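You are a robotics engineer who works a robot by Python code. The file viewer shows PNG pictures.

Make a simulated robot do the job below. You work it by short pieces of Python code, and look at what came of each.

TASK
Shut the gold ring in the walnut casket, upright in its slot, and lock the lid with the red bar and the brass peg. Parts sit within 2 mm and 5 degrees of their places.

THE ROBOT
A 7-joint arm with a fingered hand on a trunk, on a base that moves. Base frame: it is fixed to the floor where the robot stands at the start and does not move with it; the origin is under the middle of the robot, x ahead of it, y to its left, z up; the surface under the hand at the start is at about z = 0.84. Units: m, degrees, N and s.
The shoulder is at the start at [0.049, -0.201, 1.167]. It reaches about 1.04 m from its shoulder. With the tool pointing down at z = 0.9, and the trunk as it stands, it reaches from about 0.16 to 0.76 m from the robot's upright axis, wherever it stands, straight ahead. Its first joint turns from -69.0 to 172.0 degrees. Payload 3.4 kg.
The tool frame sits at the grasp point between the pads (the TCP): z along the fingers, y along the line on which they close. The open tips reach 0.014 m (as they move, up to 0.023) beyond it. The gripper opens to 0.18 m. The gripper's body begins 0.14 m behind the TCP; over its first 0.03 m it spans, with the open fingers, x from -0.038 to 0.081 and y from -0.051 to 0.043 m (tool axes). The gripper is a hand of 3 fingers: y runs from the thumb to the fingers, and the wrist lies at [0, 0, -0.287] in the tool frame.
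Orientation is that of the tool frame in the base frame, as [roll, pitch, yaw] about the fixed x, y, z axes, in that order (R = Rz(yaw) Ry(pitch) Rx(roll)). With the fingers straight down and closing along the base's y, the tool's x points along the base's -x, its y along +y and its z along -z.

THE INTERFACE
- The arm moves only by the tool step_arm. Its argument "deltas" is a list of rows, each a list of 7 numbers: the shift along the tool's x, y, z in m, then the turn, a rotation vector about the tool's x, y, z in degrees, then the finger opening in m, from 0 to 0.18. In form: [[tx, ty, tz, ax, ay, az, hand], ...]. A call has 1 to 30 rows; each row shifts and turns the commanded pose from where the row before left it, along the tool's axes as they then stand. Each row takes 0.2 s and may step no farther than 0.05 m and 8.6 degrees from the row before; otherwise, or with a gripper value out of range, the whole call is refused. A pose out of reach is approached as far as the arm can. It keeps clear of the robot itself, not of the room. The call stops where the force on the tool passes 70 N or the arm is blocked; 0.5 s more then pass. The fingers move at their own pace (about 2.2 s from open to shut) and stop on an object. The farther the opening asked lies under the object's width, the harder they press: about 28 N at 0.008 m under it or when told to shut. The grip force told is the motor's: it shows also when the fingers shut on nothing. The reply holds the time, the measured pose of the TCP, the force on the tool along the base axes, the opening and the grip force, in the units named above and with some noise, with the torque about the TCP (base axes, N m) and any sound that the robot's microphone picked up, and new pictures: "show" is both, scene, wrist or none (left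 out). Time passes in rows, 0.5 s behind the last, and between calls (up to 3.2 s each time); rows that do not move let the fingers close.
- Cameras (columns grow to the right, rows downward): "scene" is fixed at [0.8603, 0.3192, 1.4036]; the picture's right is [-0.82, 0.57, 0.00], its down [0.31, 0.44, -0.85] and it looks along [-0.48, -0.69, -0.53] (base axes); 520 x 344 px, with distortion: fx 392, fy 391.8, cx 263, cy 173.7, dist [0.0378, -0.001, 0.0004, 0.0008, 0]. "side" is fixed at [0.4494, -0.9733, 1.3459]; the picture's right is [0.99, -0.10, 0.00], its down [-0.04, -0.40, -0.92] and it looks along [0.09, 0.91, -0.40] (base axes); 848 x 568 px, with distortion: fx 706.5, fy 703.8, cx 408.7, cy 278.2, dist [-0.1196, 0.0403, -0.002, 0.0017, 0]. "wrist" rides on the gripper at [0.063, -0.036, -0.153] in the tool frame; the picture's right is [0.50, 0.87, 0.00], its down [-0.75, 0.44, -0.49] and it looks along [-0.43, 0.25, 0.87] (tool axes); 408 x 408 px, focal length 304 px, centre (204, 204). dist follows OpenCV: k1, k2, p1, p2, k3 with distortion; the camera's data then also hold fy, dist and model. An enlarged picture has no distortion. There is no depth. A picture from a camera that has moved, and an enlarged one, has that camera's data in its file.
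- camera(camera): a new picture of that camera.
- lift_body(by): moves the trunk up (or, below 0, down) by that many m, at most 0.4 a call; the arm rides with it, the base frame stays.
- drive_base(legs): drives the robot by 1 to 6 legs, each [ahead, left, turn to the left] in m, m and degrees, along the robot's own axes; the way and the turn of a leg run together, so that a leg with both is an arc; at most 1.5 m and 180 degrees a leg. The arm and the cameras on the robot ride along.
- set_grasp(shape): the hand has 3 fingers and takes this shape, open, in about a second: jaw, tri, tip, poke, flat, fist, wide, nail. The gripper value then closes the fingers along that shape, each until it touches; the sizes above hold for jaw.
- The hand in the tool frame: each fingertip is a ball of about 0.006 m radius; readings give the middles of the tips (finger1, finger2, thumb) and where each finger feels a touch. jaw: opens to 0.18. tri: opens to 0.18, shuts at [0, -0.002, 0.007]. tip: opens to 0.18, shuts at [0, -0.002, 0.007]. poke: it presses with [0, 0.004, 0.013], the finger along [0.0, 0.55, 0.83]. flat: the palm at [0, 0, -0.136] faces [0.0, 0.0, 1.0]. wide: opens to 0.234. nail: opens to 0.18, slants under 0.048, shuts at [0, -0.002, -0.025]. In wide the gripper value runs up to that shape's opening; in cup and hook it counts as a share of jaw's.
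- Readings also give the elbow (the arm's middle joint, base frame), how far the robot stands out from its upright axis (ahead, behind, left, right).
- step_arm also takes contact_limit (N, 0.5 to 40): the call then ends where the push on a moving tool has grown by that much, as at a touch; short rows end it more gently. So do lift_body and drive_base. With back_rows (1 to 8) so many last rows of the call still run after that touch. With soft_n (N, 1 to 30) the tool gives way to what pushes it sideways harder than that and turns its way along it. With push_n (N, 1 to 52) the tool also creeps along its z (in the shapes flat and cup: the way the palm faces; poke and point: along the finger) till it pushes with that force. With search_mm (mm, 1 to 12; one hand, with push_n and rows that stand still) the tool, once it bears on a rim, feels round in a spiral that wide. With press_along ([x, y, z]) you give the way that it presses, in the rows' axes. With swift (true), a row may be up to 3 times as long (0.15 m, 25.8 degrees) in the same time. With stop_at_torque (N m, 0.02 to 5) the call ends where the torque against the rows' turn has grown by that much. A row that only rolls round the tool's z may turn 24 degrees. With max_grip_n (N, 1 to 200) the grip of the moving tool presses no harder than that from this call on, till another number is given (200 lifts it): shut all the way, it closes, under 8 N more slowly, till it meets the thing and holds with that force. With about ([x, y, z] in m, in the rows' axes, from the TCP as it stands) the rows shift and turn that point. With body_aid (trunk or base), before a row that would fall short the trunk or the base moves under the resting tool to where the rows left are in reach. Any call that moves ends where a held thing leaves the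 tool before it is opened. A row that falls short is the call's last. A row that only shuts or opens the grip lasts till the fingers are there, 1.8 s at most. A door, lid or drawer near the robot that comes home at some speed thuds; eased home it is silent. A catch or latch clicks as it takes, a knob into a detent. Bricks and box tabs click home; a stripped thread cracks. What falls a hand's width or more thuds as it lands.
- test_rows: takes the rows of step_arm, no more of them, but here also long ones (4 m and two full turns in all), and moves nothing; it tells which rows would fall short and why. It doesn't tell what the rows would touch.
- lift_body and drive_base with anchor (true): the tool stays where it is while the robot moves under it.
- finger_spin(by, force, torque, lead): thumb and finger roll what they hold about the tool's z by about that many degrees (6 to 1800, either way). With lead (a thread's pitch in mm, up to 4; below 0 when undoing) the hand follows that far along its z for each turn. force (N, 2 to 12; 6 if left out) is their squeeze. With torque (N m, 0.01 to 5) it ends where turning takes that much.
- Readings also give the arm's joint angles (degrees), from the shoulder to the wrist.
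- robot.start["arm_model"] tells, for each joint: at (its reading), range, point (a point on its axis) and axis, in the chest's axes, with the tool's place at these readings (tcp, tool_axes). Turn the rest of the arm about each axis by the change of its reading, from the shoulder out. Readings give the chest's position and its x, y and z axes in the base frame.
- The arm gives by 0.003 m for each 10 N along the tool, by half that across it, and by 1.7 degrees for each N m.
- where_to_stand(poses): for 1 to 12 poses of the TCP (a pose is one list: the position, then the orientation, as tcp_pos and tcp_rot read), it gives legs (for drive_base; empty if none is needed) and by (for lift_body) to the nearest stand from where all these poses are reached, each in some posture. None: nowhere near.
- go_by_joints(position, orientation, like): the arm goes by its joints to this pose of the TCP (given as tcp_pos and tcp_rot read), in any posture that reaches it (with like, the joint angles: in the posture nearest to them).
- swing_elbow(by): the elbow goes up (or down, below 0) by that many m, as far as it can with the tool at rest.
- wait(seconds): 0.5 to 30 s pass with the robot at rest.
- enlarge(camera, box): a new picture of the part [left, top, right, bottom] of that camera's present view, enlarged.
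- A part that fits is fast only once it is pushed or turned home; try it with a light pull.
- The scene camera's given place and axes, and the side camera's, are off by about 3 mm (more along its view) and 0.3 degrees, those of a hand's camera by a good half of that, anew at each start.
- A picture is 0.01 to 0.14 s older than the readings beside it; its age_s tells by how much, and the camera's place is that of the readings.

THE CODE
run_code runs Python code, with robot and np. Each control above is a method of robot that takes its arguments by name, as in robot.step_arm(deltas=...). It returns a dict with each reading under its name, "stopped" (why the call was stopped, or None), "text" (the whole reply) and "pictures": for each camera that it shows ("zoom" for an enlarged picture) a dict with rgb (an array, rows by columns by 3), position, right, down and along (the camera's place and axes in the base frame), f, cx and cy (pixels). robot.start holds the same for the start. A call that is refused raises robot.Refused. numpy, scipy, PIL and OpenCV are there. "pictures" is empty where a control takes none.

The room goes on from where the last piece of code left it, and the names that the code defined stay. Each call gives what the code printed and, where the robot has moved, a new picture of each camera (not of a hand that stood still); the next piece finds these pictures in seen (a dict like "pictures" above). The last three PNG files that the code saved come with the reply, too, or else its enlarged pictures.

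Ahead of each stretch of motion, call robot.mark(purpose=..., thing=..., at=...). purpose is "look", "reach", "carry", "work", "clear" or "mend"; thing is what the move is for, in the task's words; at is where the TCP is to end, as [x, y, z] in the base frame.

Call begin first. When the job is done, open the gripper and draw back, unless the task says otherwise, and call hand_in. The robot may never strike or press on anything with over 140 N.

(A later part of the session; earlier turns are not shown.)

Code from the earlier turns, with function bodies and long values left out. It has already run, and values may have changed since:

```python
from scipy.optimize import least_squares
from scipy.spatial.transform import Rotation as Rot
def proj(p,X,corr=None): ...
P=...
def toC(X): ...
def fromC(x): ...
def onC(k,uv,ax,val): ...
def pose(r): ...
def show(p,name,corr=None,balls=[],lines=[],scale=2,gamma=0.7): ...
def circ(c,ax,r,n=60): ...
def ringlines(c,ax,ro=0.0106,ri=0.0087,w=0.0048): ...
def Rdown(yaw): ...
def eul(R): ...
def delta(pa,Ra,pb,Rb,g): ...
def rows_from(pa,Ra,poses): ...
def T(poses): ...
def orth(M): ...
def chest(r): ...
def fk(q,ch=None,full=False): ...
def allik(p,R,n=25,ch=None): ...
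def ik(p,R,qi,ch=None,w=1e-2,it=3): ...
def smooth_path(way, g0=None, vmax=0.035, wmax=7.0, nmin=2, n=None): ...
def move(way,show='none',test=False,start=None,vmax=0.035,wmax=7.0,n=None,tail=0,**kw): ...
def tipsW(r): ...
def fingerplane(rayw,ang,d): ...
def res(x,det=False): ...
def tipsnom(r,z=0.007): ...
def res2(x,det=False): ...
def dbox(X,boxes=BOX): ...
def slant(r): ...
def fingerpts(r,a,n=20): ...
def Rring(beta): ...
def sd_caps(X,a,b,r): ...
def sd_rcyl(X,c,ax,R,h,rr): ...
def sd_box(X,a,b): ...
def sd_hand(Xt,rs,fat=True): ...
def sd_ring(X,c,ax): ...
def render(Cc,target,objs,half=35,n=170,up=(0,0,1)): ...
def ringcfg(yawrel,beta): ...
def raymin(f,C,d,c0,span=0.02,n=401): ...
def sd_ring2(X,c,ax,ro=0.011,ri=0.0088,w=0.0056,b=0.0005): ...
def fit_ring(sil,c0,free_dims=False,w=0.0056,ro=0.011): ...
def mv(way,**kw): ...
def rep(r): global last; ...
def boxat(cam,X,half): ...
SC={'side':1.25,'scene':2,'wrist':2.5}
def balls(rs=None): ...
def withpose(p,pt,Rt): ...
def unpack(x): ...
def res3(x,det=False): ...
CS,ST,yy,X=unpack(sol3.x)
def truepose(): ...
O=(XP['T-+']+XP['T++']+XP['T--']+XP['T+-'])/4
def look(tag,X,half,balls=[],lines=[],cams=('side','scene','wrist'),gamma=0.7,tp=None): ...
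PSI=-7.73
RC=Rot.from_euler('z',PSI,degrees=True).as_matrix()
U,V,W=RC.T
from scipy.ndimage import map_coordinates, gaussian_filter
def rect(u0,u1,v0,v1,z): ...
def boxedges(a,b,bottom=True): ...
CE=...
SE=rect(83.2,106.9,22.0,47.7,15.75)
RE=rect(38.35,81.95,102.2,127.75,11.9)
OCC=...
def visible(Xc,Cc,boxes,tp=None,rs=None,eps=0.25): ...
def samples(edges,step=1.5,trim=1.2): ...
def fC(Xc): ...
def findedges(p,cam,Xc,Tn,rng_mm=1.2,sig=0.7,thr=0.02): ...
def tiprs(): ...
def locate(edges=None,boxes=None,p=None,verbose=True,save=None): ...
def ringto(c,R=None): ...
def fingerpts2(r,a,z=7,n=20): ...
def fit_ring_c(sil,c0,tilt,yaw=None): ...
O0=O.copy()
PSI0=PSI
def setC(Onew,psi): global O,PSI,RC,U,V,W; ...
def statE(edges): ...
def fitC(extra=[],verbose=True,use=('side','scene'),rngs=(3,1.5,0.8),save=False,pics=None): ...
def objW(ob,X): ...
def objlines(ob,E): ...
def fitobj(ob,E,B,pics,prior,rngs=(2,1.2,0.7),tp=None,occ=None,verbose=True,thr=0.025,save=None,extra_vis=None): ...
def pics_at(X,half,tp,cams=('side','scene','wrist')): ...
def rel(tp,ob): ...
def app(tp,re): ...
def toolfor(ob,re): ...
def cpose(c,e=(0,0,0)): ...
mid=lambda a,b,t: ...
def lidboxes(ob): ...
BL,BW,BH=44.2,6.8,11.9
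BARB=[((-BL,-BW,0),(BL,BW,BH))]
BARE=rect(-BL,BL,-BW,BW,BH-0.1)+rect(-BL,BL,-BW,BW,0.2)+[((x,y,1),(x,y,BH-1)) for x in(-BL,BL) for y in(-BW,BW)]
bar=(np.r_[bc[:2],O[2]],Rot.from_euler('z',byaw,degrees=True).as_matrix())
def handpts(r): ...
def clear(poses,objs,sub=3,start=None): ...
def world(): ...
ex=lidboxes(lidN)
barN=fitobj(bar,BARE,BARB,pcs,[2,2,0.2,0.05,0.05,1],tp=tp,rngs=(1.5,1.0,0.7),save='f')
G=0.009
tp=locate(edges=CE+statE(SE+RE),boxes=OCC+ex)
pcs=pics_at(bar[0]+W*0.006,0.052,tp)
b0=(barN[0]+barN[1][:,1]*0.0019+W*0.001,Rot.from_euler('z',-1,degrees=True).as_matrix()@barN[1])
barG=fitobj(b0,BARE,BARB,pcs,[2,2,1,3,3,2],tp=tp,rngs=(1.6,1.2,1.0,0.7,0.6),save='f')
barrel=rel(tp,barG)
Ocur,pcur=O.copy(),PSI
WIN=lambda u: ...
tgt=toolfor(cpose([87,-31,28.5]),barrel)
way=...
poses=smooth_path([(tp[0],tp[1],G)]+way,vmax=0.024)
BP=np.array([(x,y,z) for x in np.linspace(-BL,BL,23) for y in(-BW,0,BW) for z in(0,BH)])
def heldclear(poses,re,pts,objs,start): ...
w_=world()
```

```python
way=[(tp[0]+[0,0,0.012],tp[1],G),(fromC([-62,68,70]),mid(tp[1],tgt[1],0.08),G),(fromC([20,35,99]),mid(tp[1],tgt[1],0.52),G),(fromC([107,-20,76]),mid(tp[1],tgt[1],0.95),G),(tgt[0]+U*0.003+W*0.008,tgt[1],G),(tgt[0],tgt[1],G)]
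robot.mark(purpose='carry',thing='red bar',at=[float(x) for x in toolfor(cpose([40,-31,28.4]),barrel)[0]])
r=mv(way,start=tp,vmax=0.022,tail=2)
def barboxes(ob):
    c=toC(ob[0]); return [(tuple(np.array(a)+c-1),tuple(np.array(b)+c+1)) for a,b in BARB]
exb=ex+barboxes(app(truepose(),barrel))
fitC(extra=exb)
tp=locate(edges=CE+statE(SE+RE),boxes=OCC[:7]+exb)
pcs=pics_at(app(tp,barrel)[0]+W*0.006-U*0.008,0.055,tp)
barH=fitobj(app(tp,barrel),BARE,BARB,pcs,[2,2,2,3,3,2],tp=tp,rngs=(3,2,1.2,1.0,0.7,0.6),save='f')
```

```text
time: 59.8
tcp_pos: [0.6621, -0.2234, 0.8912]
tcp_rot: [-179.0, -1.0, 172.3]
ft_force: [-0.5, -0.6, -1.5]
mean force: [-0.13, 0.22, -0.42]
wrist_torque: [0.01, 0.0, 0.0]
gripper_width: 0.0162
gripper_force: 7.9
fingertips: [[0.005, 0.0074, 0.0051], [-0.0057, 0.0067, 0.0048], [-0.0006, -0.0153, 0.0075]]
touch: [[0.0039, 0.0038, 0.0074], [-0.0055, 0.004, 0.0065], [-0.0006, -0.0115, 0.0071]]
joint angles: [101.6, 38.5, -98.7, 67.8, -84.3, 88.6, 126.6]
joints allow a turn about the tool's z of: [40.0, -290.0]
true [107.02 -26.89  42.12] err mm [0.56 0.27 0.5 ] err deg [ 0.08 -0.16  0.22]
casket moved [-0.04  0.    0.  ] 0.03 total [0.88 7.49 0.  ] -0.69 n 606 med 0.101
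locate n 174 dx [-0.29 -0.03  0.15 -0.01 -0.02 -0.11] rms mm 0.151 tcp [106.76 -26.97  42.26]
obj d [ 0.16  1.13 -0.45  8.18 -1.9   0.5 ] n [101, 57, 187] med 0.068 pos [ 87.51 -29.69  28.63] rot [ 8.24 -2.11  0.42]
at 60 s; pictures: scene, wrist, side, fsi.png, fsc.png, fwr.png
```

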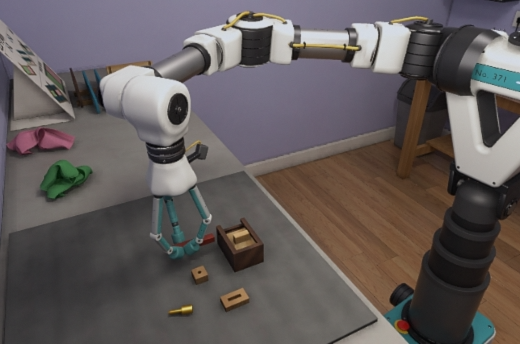

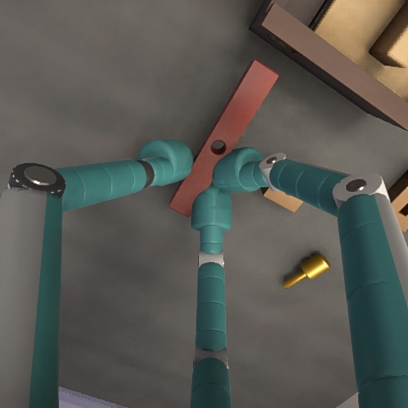

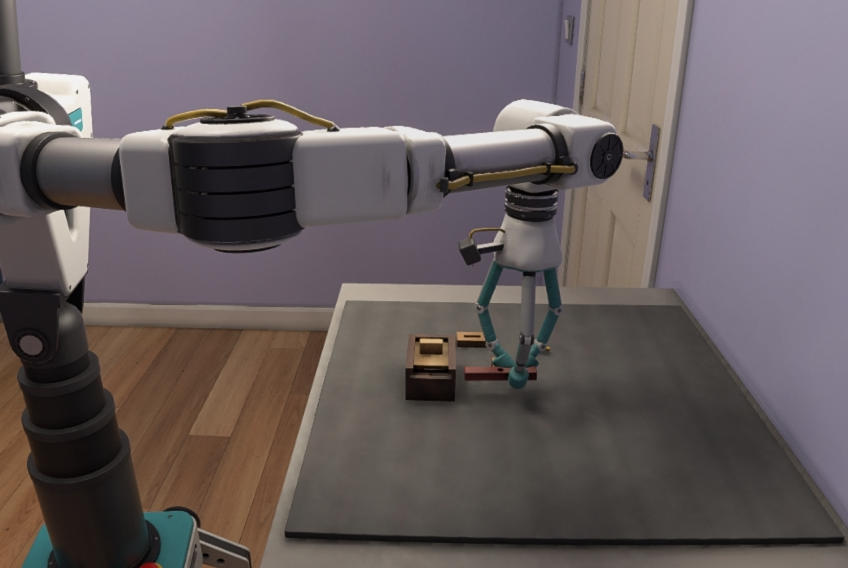

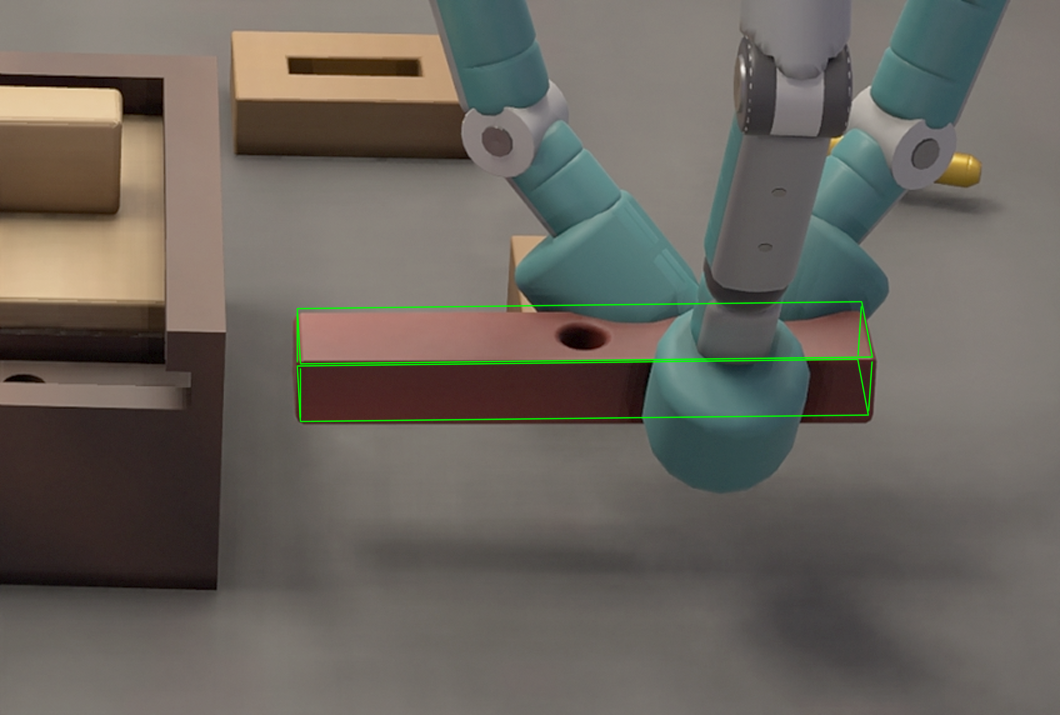

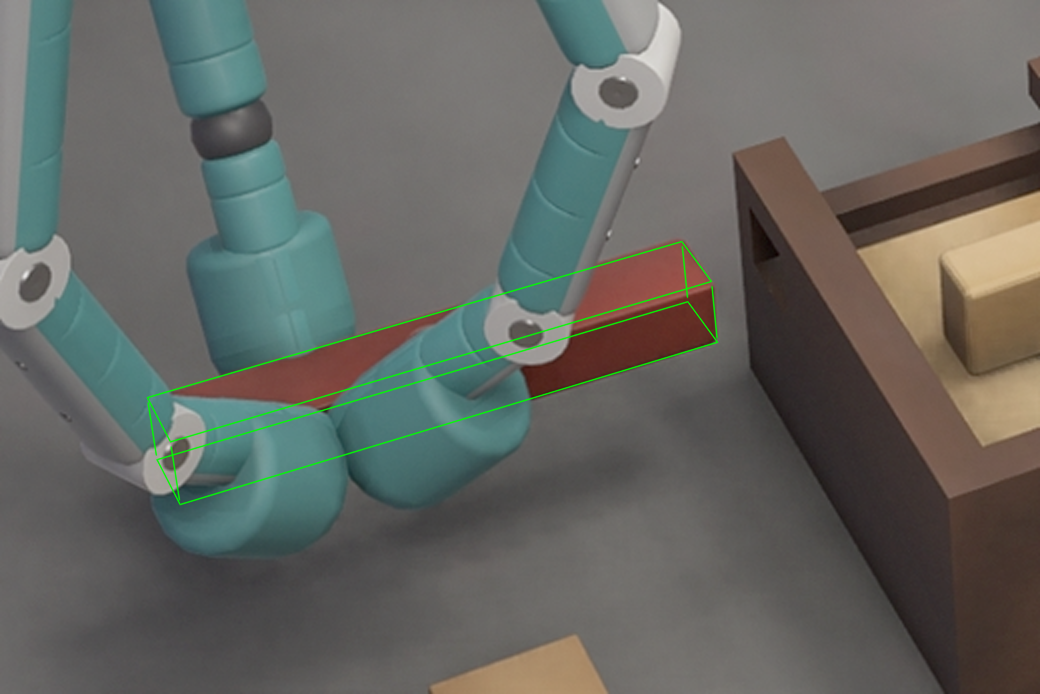

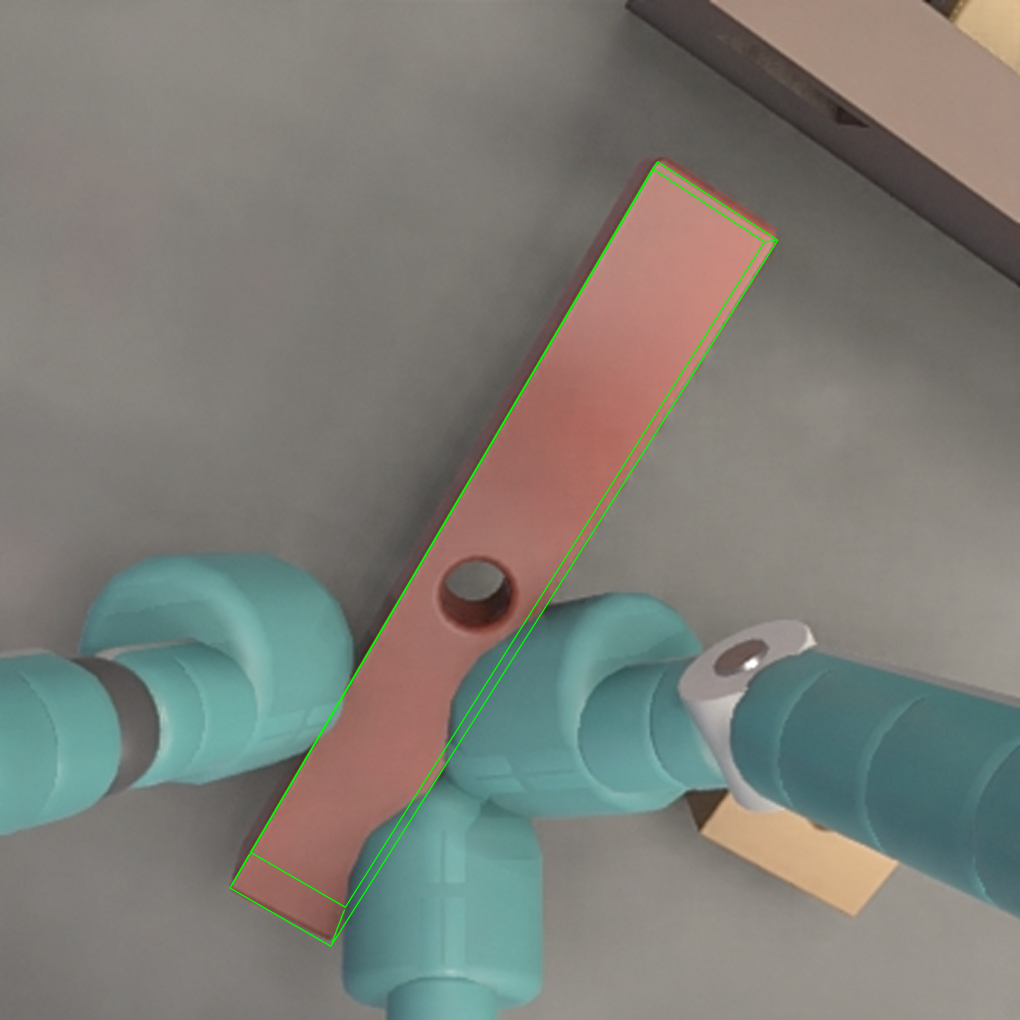

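```python
def box_sil_samples(h,Cl,step=1.0,trim=1.5):
    # silhouette edges of a centred box with half sizes h seen from Cl (local)
    X=[];Tn=[];N=[]
    for ax in range(3):
        a,b=[(1,2),(0,2),(0,1)][ax]
        for sa in(-1,1):
            for sb in(-1,1):
                va=sa*Cl[a]>h[a]; vb=sb*Cl[b]>h[b]
                if va!=vb:
                    for t in np.arange(-h[ax]+trim,h[ax]-trim+1e-6,step):
                        x=np.zeros(3);x[ax]=t/h[ax];x[a]=sa;x[b]=sb; X.append(x); e=np.zeros(3);e[ax]=1;Tn.append(e)
    return np.array(X),np.array(Tn)
def redness(rgb):
    f=rgb.astype(float)+6; return (f[...,0]-f[...,1])/(f[...,0]+f[...,1])
BARH=np.array([44.8,6.95,5.95]); BEV=0.5
def fitbar(ob,pics,tp,prior=(3,3,3,5,5,5),rngs=(2.5,1.5,1.0,0.8),dims=False,save=None,occ=None):
    # ob origin = box centre
    global BARH
    ob0=ob; x=np.zeros(9); occ=OCC[:7]+ex if occ is None else occ
    mk=lambda x:(ob0[0]+RC@x[:3]/1000,Rot.from_rotvec(RC@x[3:6],degrees=True).as_matrix()@ob0[1])
    for rg in rngs:
        ob=mk(x); h=BARH+x[6:]-BEV; D=[]
        for c,p in pics:
            S,Tn=box_sil_samples(h,(p['position']-ob[0])@ob[1]*1000)
            Xw=objW(ob,S*h); vis=visible(toC(Xw),toC(p['position']),occ,tp,tiprs(),eps=-0.8)
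            uv=proj(p,Xw,CS[c]); t=proj(p,objW(ob,S*h+Tn*.1),CS[c])-uv; t/=np.linalg.norm(t,axis=1)[:,None]; n=np.c_[-t[:,1],t[:,0]]
            n*=np.sign(((uv-proj(p,ob[0],CS[c]))*n).sum(1))[:,None]
            mm=((Xw-p['position'])@p['along'])/p['f']*1000
            sg=max(0.7,0.1/np.median(mm)); I=gaussian_filter(redness(p['rgb']),sg)
            off=(BEV+np.linspace(-1,1,41)[None]*rg)/mm[:,None]
            sm=lambda o:np.mean([map_coordinates(I,[uv[:,None,1]+o*n[:,None,1]+k*t[:,None,1]-.5,uv[:,None,0]+o*n[:,None,0]+k*t[:,None,0]-.5],order=1,mode='nearest') for k in(-2,0,2)],0)
            g=sm(off-sg)-sm(off+sg); k=g.argmax(1); ii=np.arange(len(k))
            w=np.clip(g-0.7*g[ii,k][:,None],0,None)*(np.abs(np.arange(41)[None]-k[:,None])<10); o=(w*off).sum(1)/(w.sum(1)+1e-12)
            outv=sm((o+0.8/mm)[:,None])[:,0]; H,Wd=I.shape
            ok=vis&(k>1)&(k<39)&(g[ii,k]>0.025)&(outv>-0.03)&(uv[:,0]>8)&(uv[:,0]<Wd-8)&(uv[:,1]>8)&(uv[:,1]<H-8)
            D.append((c,p,S[ok],(uv+o[:,None]*n)[ok],n[ok],mm[ok]))
        pr=np.r_[prior,[1 if dims else 0.001]*3]
        def f(x): return np.concatenate([(((proj(p,objW(mk(x),S*(BARH+x[6:]-BEV)),CS[c])-q)*n).sum(1)*mm+BEV)/0.2 for c,p,S,q,n,mm in D if len(S)]+[x/pr])
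        s=least_squares(f,x,loss='soft_l1',f_scale=1); x=s.x
    ob=mk(x)
    if dims: BARH=BARH+x[6:]; print('dims',BARH*2)
    print('bar n',[len(d[2]) for d in D],'med',(np.median(np.abs(s.fun[:-9]))*.2).round(3),'pos',toC(ob[0]).round(2),'rot',Rot.from_matrix(RC.T@ob[1]).as_euler('xyz',degrees=True).round(2),'lead',toC(objW(ob,[-BARH[0],0,0]))[0].round(2))
    if save:
        for c,p,S,q,n,mm in D:
            show(p,save+c[:2]+'.png',CS[c],lines=objlines(ob,boxedges(-BARH+.15,BARH-.15)),scale=SC[c]); P[save+c[:2]]=(p,SC[c],c)
    return ob
b0=app(tp,barrel); b0=(b0[0]+b0[1][:,2]*0.006,b0[1])
barH=fitbar(b0,pcs,tp,dims=True)
barH=fitbar(barH,pcs,tp,dims=True,save='f',rngs=(1,0.8))
_=fitbar(barH,pcs[:2],tp,rngs=(1,0.8))
_=fitbar(barH,[pcs[0],pcs[2]],tp,rngs=(1,0.8))
```

```text
dims [89.6246 13.8305 11.9576]
bar n [120, 62, 132] med 0.134 pos [ 87.38 -30.74  33.77] rot [ 5.56 -1.32  0.78] lead [ 42.58 -31.35  32.74]
dims [89.6332 13.8384 11.9471]
bar n [120, 62, 132] med 0.132 pos [ 87.38 -30.74  33.77] rot [ 5.62 -1.32  0.78] lead [ 42.58 -31.35  32.73]
bar n [121, 62] med 0.042 pos [ 87.41 -31.2   33.9 ] rot [ 3.14 -1.48  0.4 ] lead [ 42.61 -31.51  32.75]
bar n [120, 129] med 0.061 pos [ 87.31 -30.62  33.66] rot [ 6.32 -1.67  0.39] lead [ 42.51 -30.93  32.35]
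at 60 s; pictures: fsi.png, fsc.png, fwr.png
```

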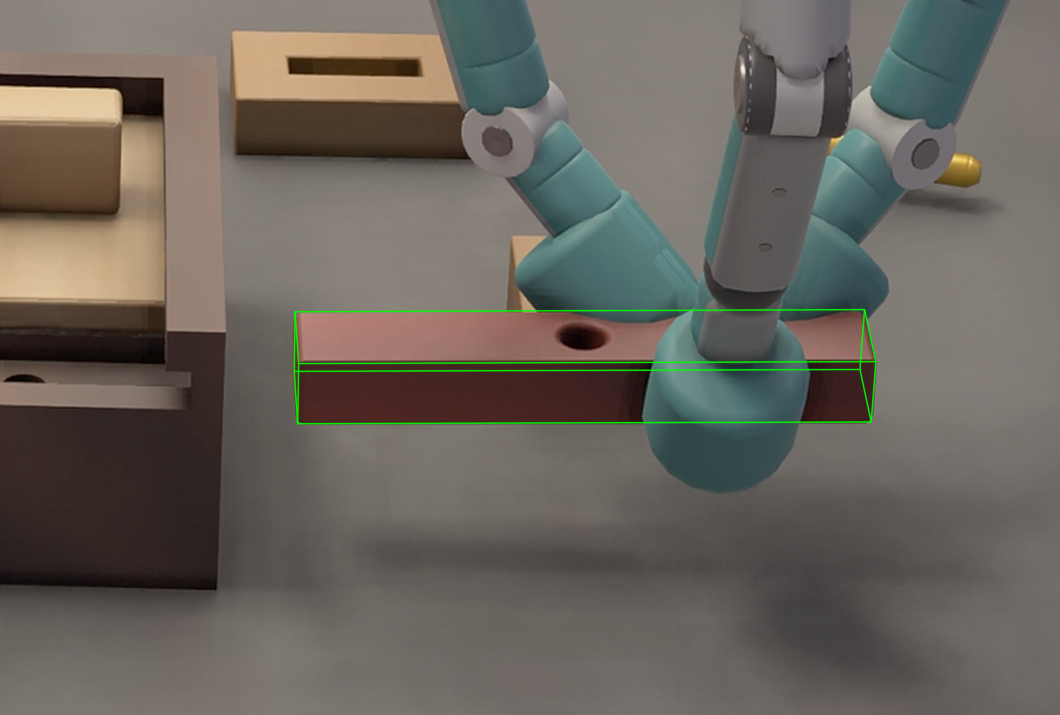

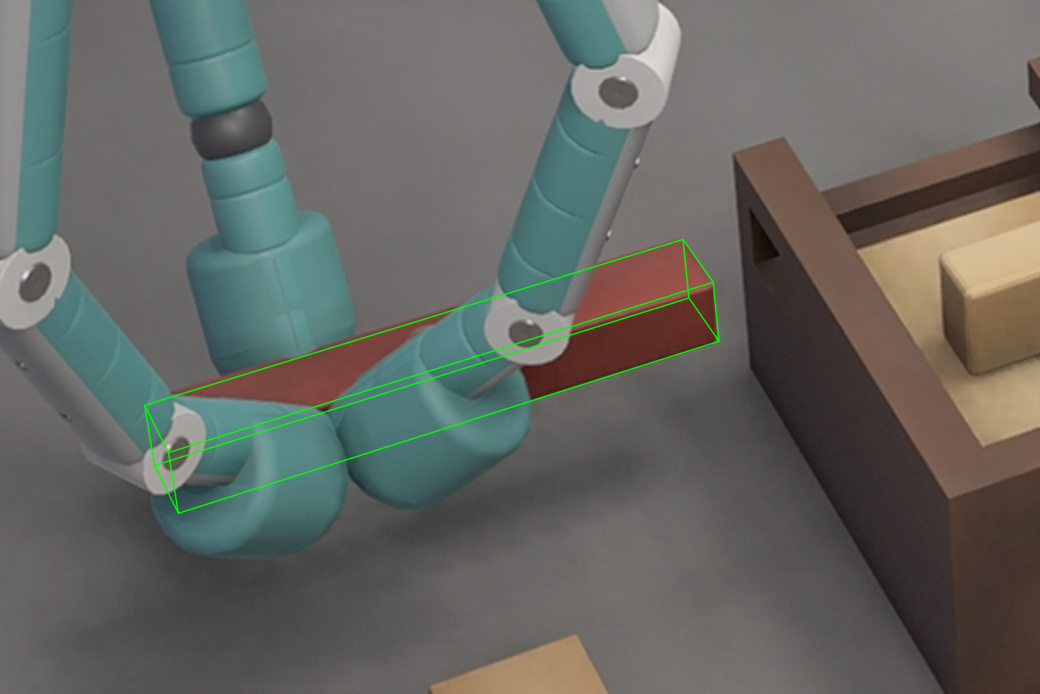

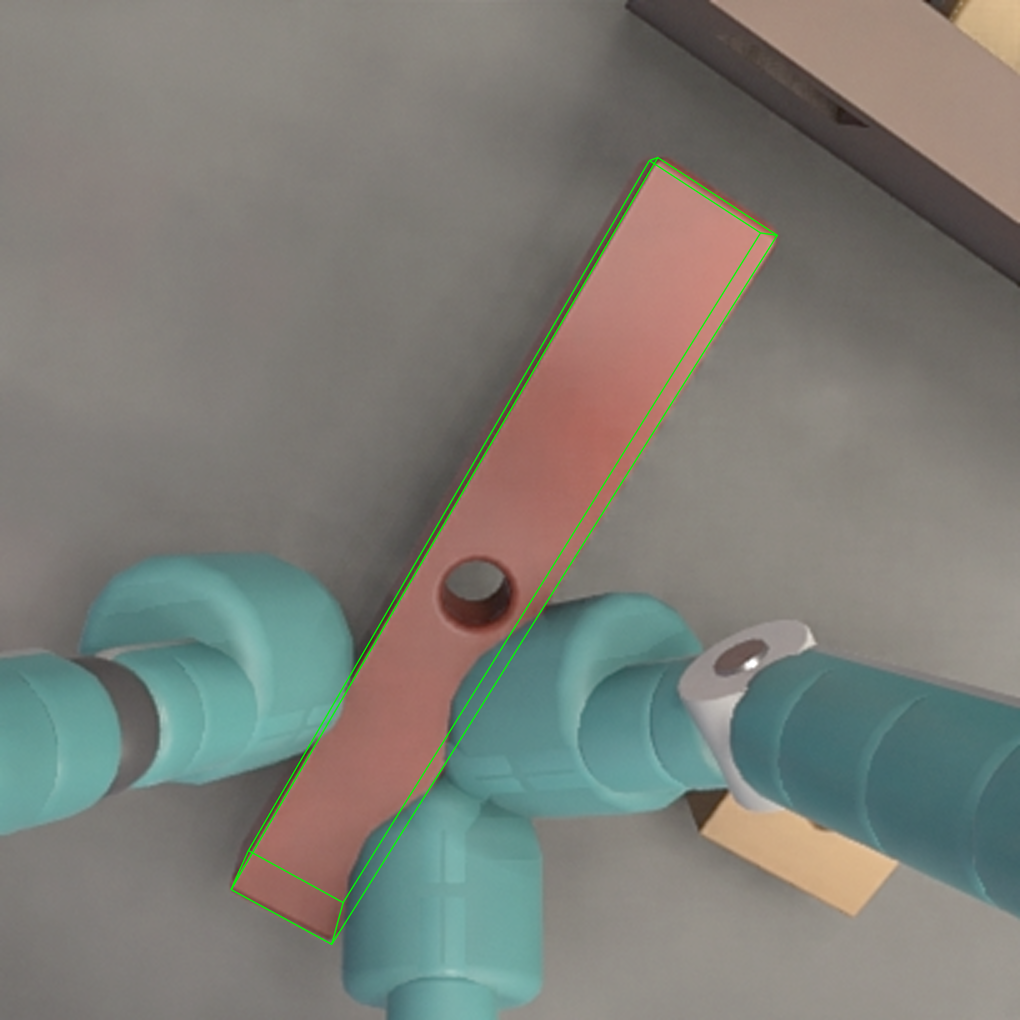

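```python
bt=(bar[0]+W*0.0062,bar[1])
far=(fromC([0,0,900]),tp[1])
pt_=[('side',P['s4'][0]),('scene',P['c4'][0]),('wrist',P['w4'][0])]
bt=fitbar(bt,pt_,far,prior=(3,3,3,0.01,0.01,2),dims=True,occ=[])
bt=fitbar(bt,pt_,far,prior=(3,3,3,0.01,0.01,2),dims=True,occ=[],rngs=(1,0.8))
_=fitbar(bt,pt_[:2],far,occ=[],rngs=(1,0.8))
barH=fitbar(barH,pcs,tp,rngs=(1,0.8,0.8))
b2=fitbar(barH,pcs[:2],tp,rngs=(1,0.8,0.8))
b3=fitbar(barH,pcs[2:],tp,prior=(1,1,0.2,5,0.1,1),rngs=(1,0.8,0.8))
hc=lambda ob,r:[circ(objW(ob,[0,0,z])[0],ob[1][:,2],r) for z in(BARH[2]-.5,-BARH[2]+.5)]
look('a',b2[0],0.012,[],hc(b2,0.0035)+objlines(b2,boxedges(-BARH+.15,BARH-.15)),tp=tp,cams=('wrist',))
look('a',objW(b2,[-42,0,0])[0]-U*0.006,0.02,[],objlines(b2,boxedges(-BARH+.15,BARH-.15)),tp=tp,cams=('side','scene'),gamma=0.5)
```

```text
dims [88.9511 13.9075 12.0418]
bar n [208, 207, 208] med 0.041 pos [-72.45  52.96   6.56] rot [ 0.   -0.   76.31] lead [-82.98   9.74   6.56]
dims [88.9468 13.9071 12.0433]
bar n [208, 207, 208] med 0.041 pos [-72.45  52.96   6.56] rot [ 0.01 -0.   76.31] lead [-82.98   9.75   6.55]
bar n [208, 207] med 0.037 pos [-72.57  53.04   6.32] rot [ 0.47  0.02 76.33] lead [-83.08   9.83   6.33]
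bar n [120, 62, 135] med 0.197 pos [ 87.19 -30.78  33.93] rot [ 6.12 -1.55  0.73] lead [ 42.74 -31.35  32.73]
bar n [122, 63] med 0.015 pos [ 87.26 -31.19  33.92] rot [ 2.35 -1.48  0.45] lead [ 42.8  -31.54  32.77]
bar n [136] med 0.036 pos [ 86.77 -30.94  35.35] rot [ 7.63 -1.59  0.43] lead [ 42.31 -31.27  34.12]
at 60 s; pictures: awr.png, asi.png, asc.png
```

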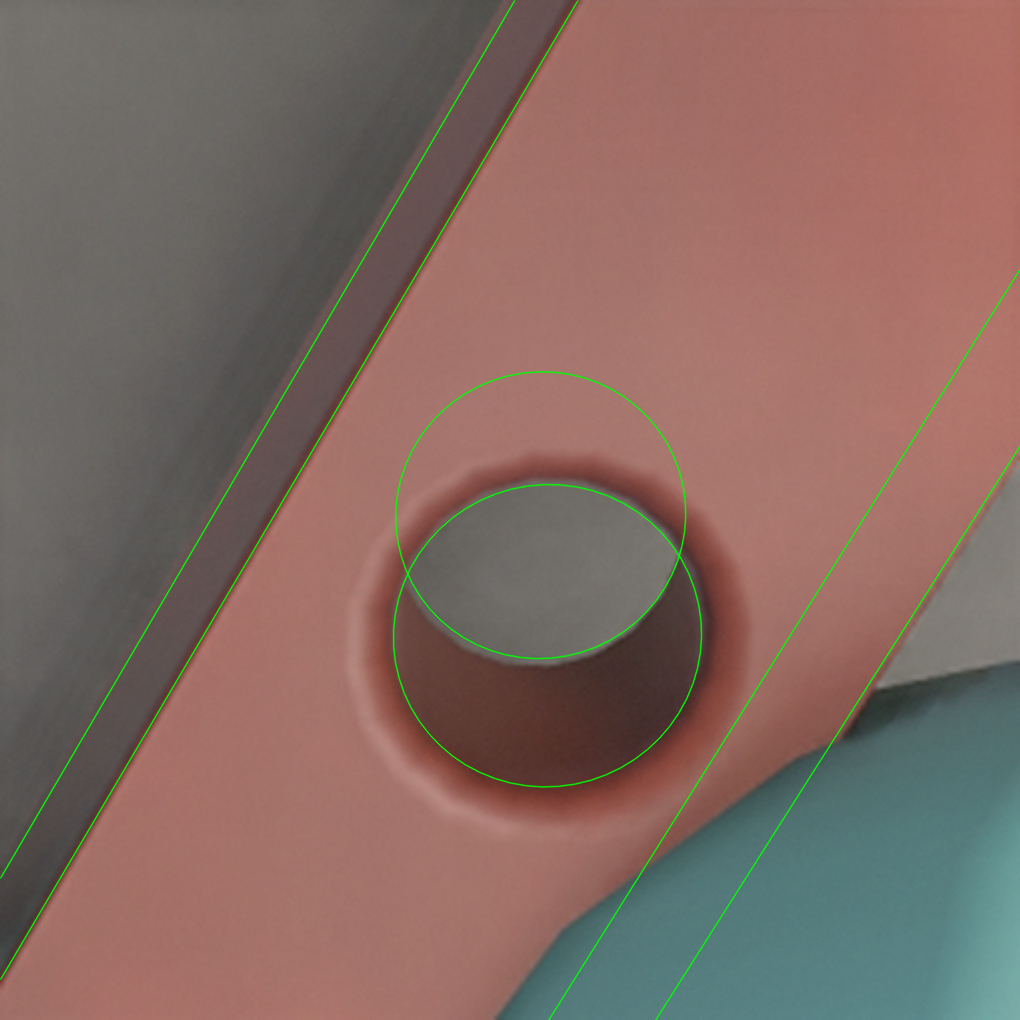

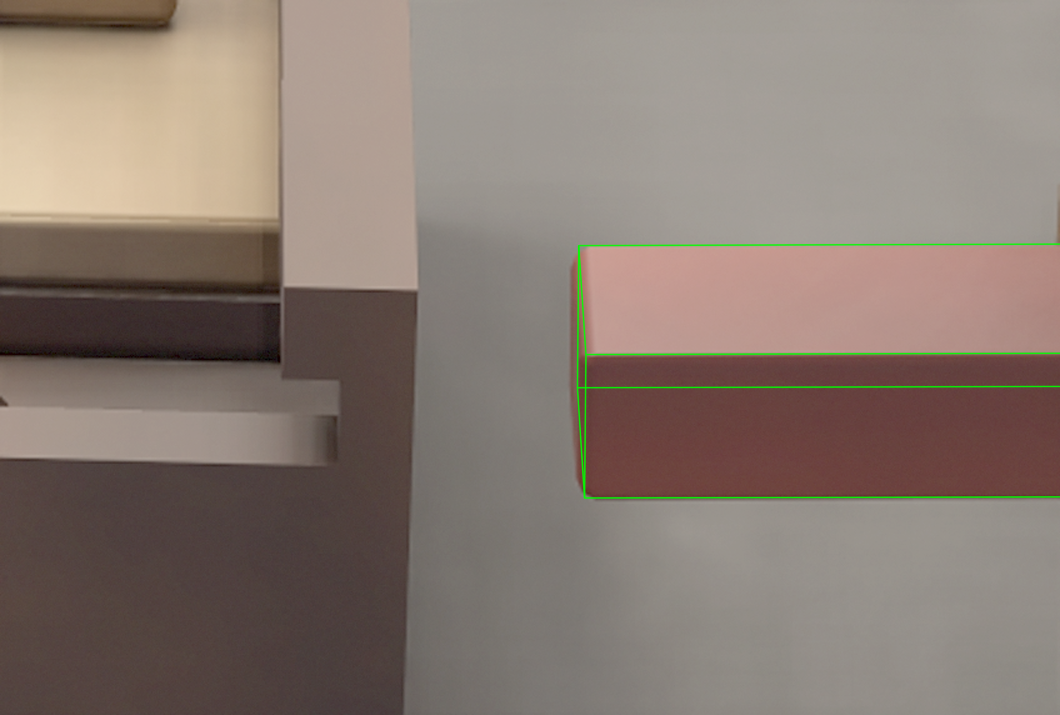

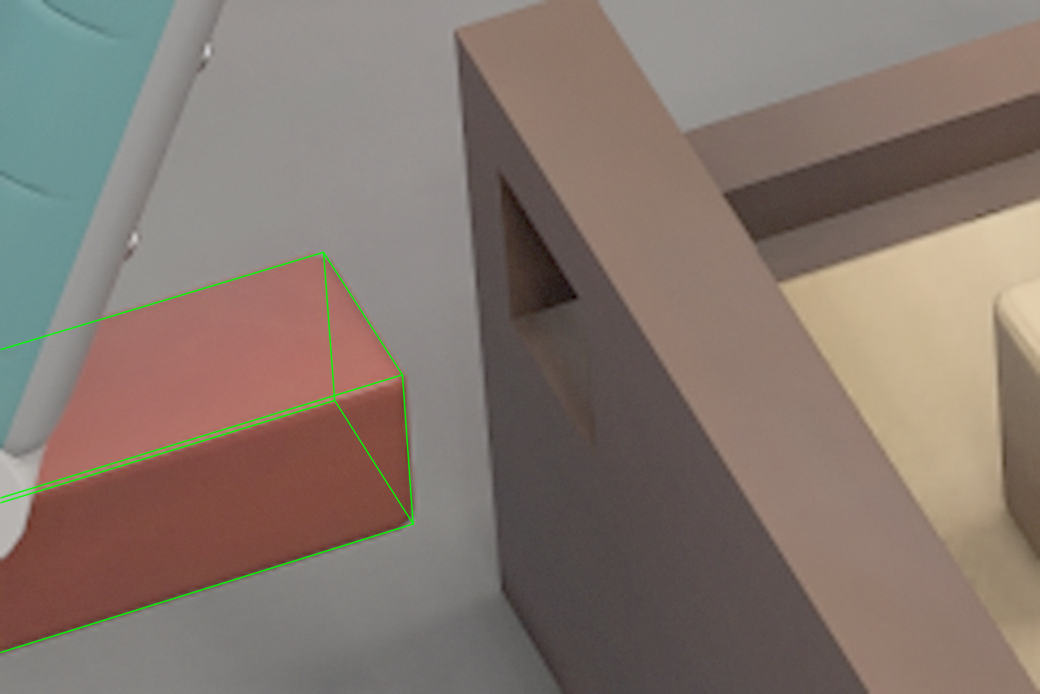

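```python
barrel=rel(tp,b2)
tgt=toolfor(cpose([77.8,-31,34.45]),barrel)
r=mv([(tgt[0],tgt[1],G)],start=tp,n=5,tail=2)
def barboxes(ob):
    c=toC(ob[0]); return [(tuple(c-BARH-1),tuple(c+BARH+1))]
def measbar(save='f',fc=True):
    global tp,pcs,barH,exb
    exb=ex+barboxes(app(truepose(),barrel))
    if fc: fitC(extra=exb)
    tp=locate(edges=CE+statE(SE+RE),boxes=OCC[:7]+exb)
    b=app(tp,barrel); pcs=pics_at(b[0]-U*0.005,0.04,tp,cams=('side','scene'))
    barH=fitbar(b,pcs,tp,rngs=(2,1.2,0.8,0.8),save=save)
measbar()
look('a',barH[0]-U*0.022,0.035,[],hc(barH,0.0035)+objlines(barH,boxedges(-BARH+.15,BARH-.15))+[fC(np.array(e)) for e in WIN(30.93)+CE],tp=tp,cams=('wrist',),gamma=0.55)
```

```text
time: 61.3
tcp_pos: [0.6543, -0.2221, 0.891]
tcp_rot: [-176.9, -2.3, 171.7]
ft_force: [0.6, 0.4, 0.2]
mean force: [-0.36, -0.01, -0.25]
wrist_torque: [-0.02, 0.0, -0.01]
gripper_width: 0.0162
gripper_force: 8.3
fingertips: [[0.005, 0.0074, 0.0051], [-0.0057, 0.0067, 0.0048], [-0.0006, -0.0153, 0.0075]]
touch: [[0.0039, 0.0038, 0.0063], [-0.005, 0.0041, 0.0061], [0.0, -0.0114, 0.0065]]
joint angles: [102.0, 37.5, -99.5, 68.0, -84.6, 90.6, 128.2]
joints allow a turn about the tool's z of: [40.0, -300.0]
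true [ 99.14 -26.8   41.92] err mm [ 1.6  -0.18 -0.19] err deg [ 0.11 -0.19  0.13]
casket moved [-0.    0.01  0.  ] -0.01 total [0.87 7.5  0.  ] -0.7 n 592 med 0.102
locate n 216 dx [-1.52 -0.01 -0.26  0.   -0.04 -0.15] rms mm 0.221 tcp [ 97.64 -26.8   41.66]
bar n [122, 67] med 0.021 pos [ 77.74 -31.42  34.05] rot [ 0.23 -0.21 -0.02] lead [ 33.26 -31.4   33.88]
at 61 s; pictures: scene, wrist, side, fsi.png, fsc.png, awr.png
```

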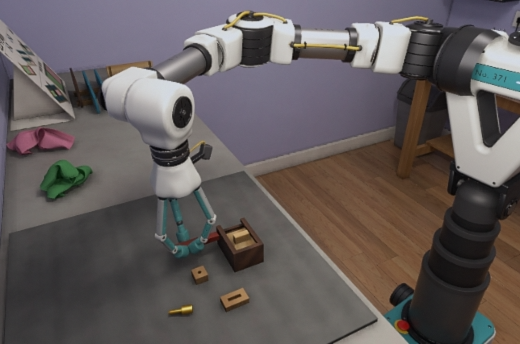

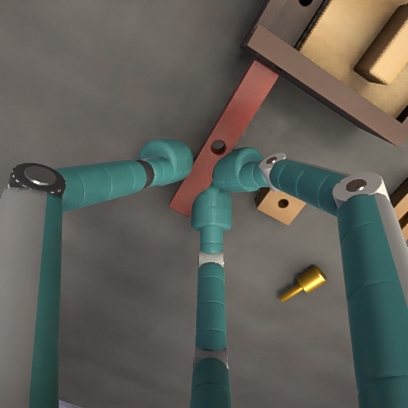

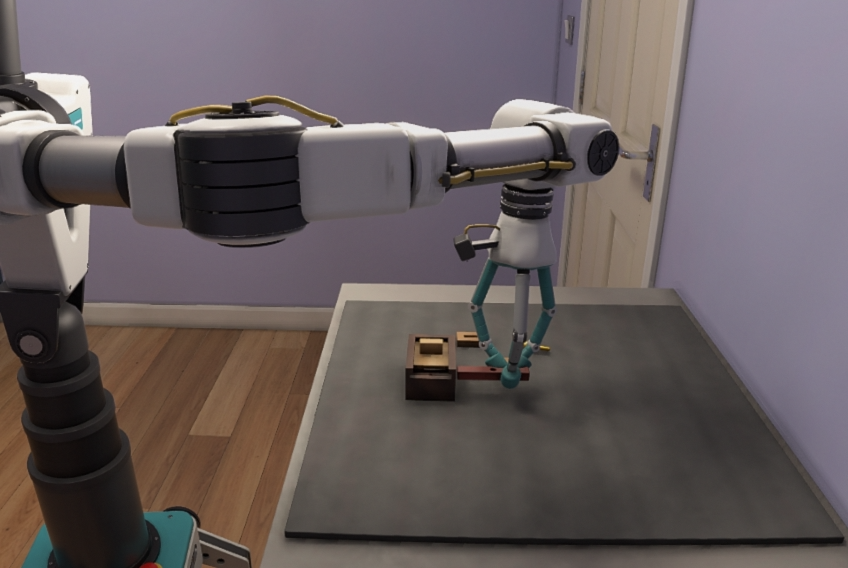

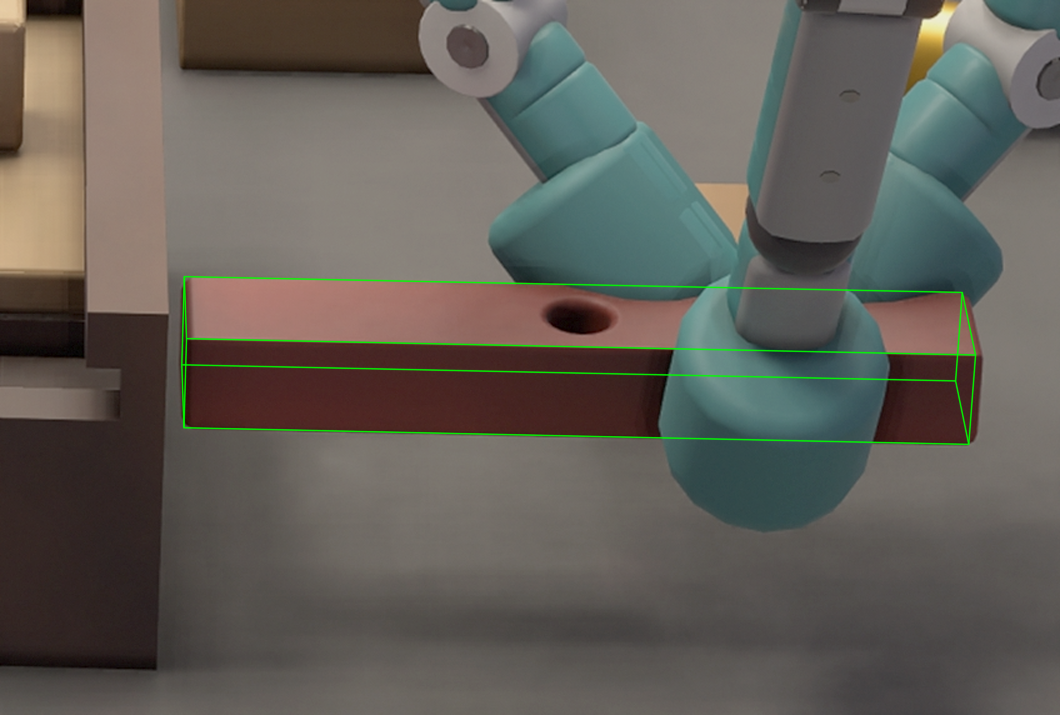

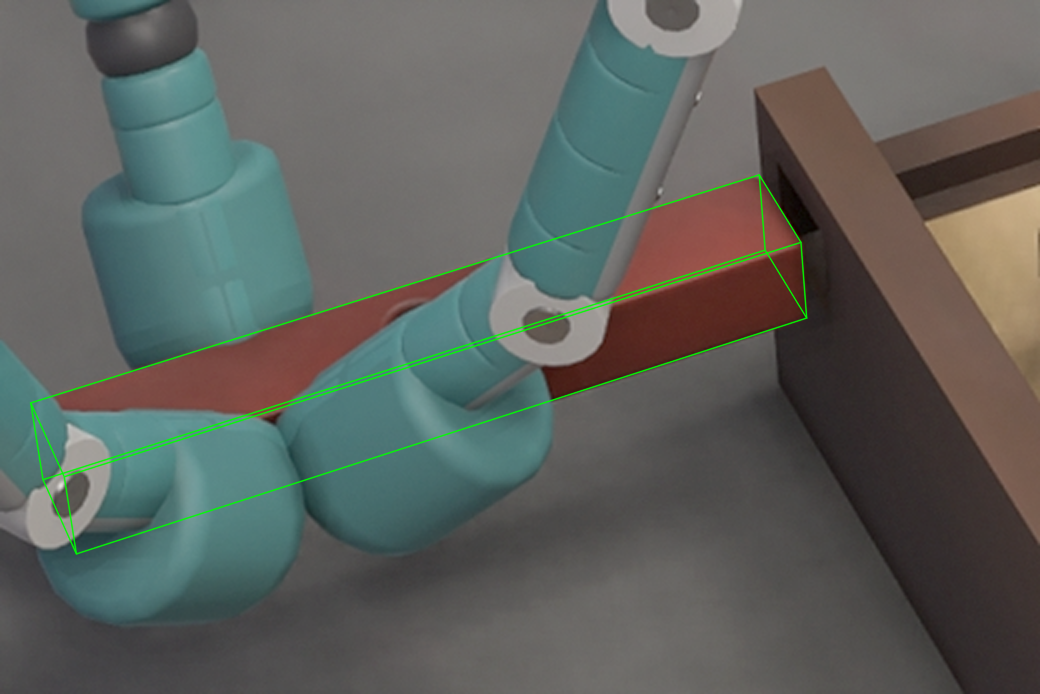

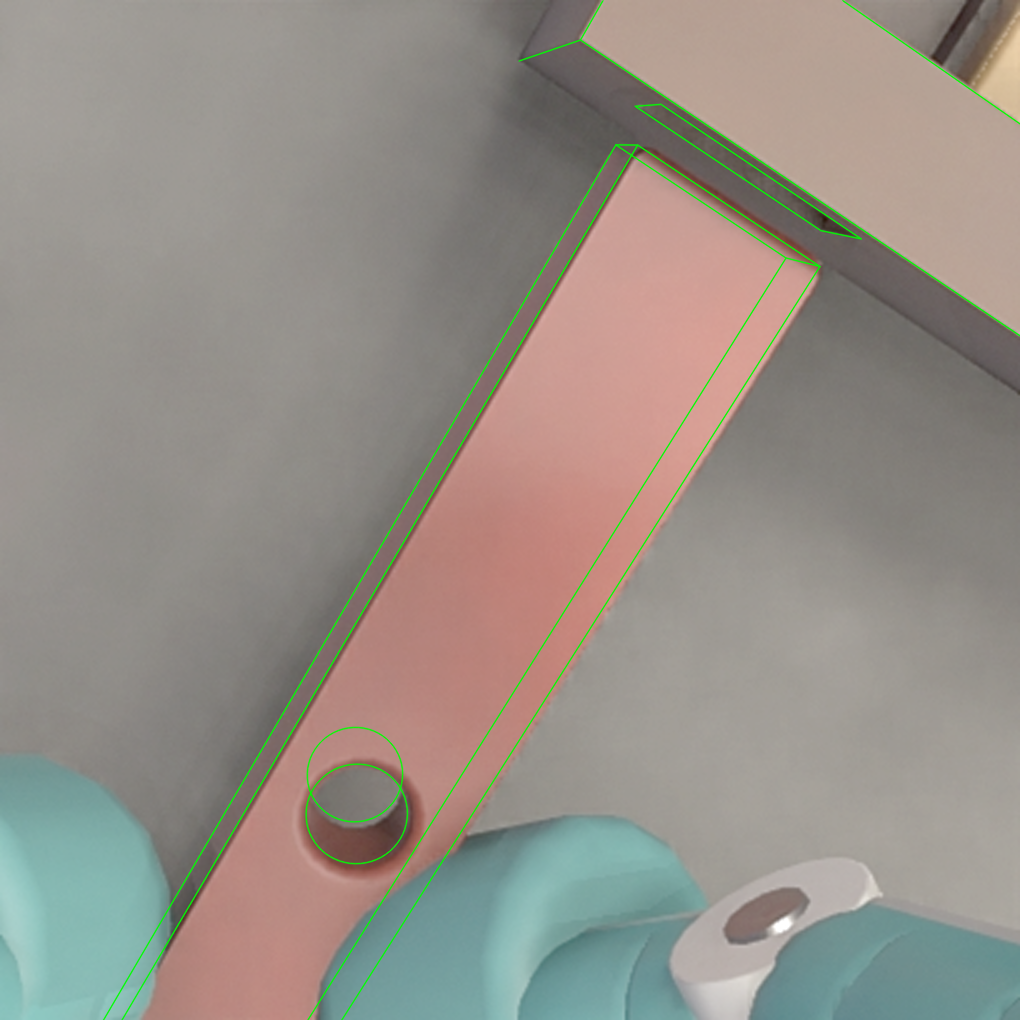

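```python
barrel=rel(tp,barH)
robot.mark(purpose='work',thing='red bar',at=[float(x) for x in toolfor(cpose([44.5,-31,34.4]),barrel)[0]])
Rn=Rot.from_rotvec(V*0.15,degrees=True).as_matrix()@tp[1]
offs=[(-0.3,0.3,0.4),(-1.2,0.3,0.4),(-3,0.3,0.4),(-6,0.3,0.4),(-9,0.3,0.4),(-10.5,0.3,0.4),(-10.5,0.3,0.4)]
r=rep(robot.step_arm(deltas=rows_from(*tp,[(tp[0]+RC@np.array(o)/1000,Rn,G) for o in offs]),contact_limit=2))
measbar()
```

```text
time: 62.9
tcp_pos: [0.6422, -0.2204, 0.8914]
tcp_rot: [-176.9, -2.2, 171.7]
ft_force: [0.2, 0.5, 0.5]
wrist_torque: [0.01, 0.0, 0.0]
gripper_width: 0.0162
gripper_force: 8.0
fingertips: [[0.005, 0.0074, 0.0051], [-0.0057, 0.0067, 0.0048], [-0.0006, -0.0153, 0.0075]]
touch: [[0.0045, 0.0037, 0.0074], [-0.0047, 0.0043, 0.0058], [-0.0001, -0.011, 0.0066]]
joint angles: [102.2, 38.6, -99.4, 70.8, -84.7, 90.5, 129.9]
joints allow a turn about the tool's z of: [40.0, -300.0]
casket moved [-0.01  0.01  0.  ] -0.01 total [0.87 7.51 0.  ] -0.71 n 580 med 0.102
locate n 263 dx [ 0.31  0.89 -0.43 -0.   -0.17 -0.13] rms mm 0.121 tcp [ 87.25 -25.98  41.88]
bar n [90, 32] med 0.014 pos [ 68.08 -30.57  34.28] rot [ 0.18 -0.14  0.31] lead [ 23.61 -30.82  34.17]
at 63 s; pictures: scene, wrist, side, fsi.png, fsc.png
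```

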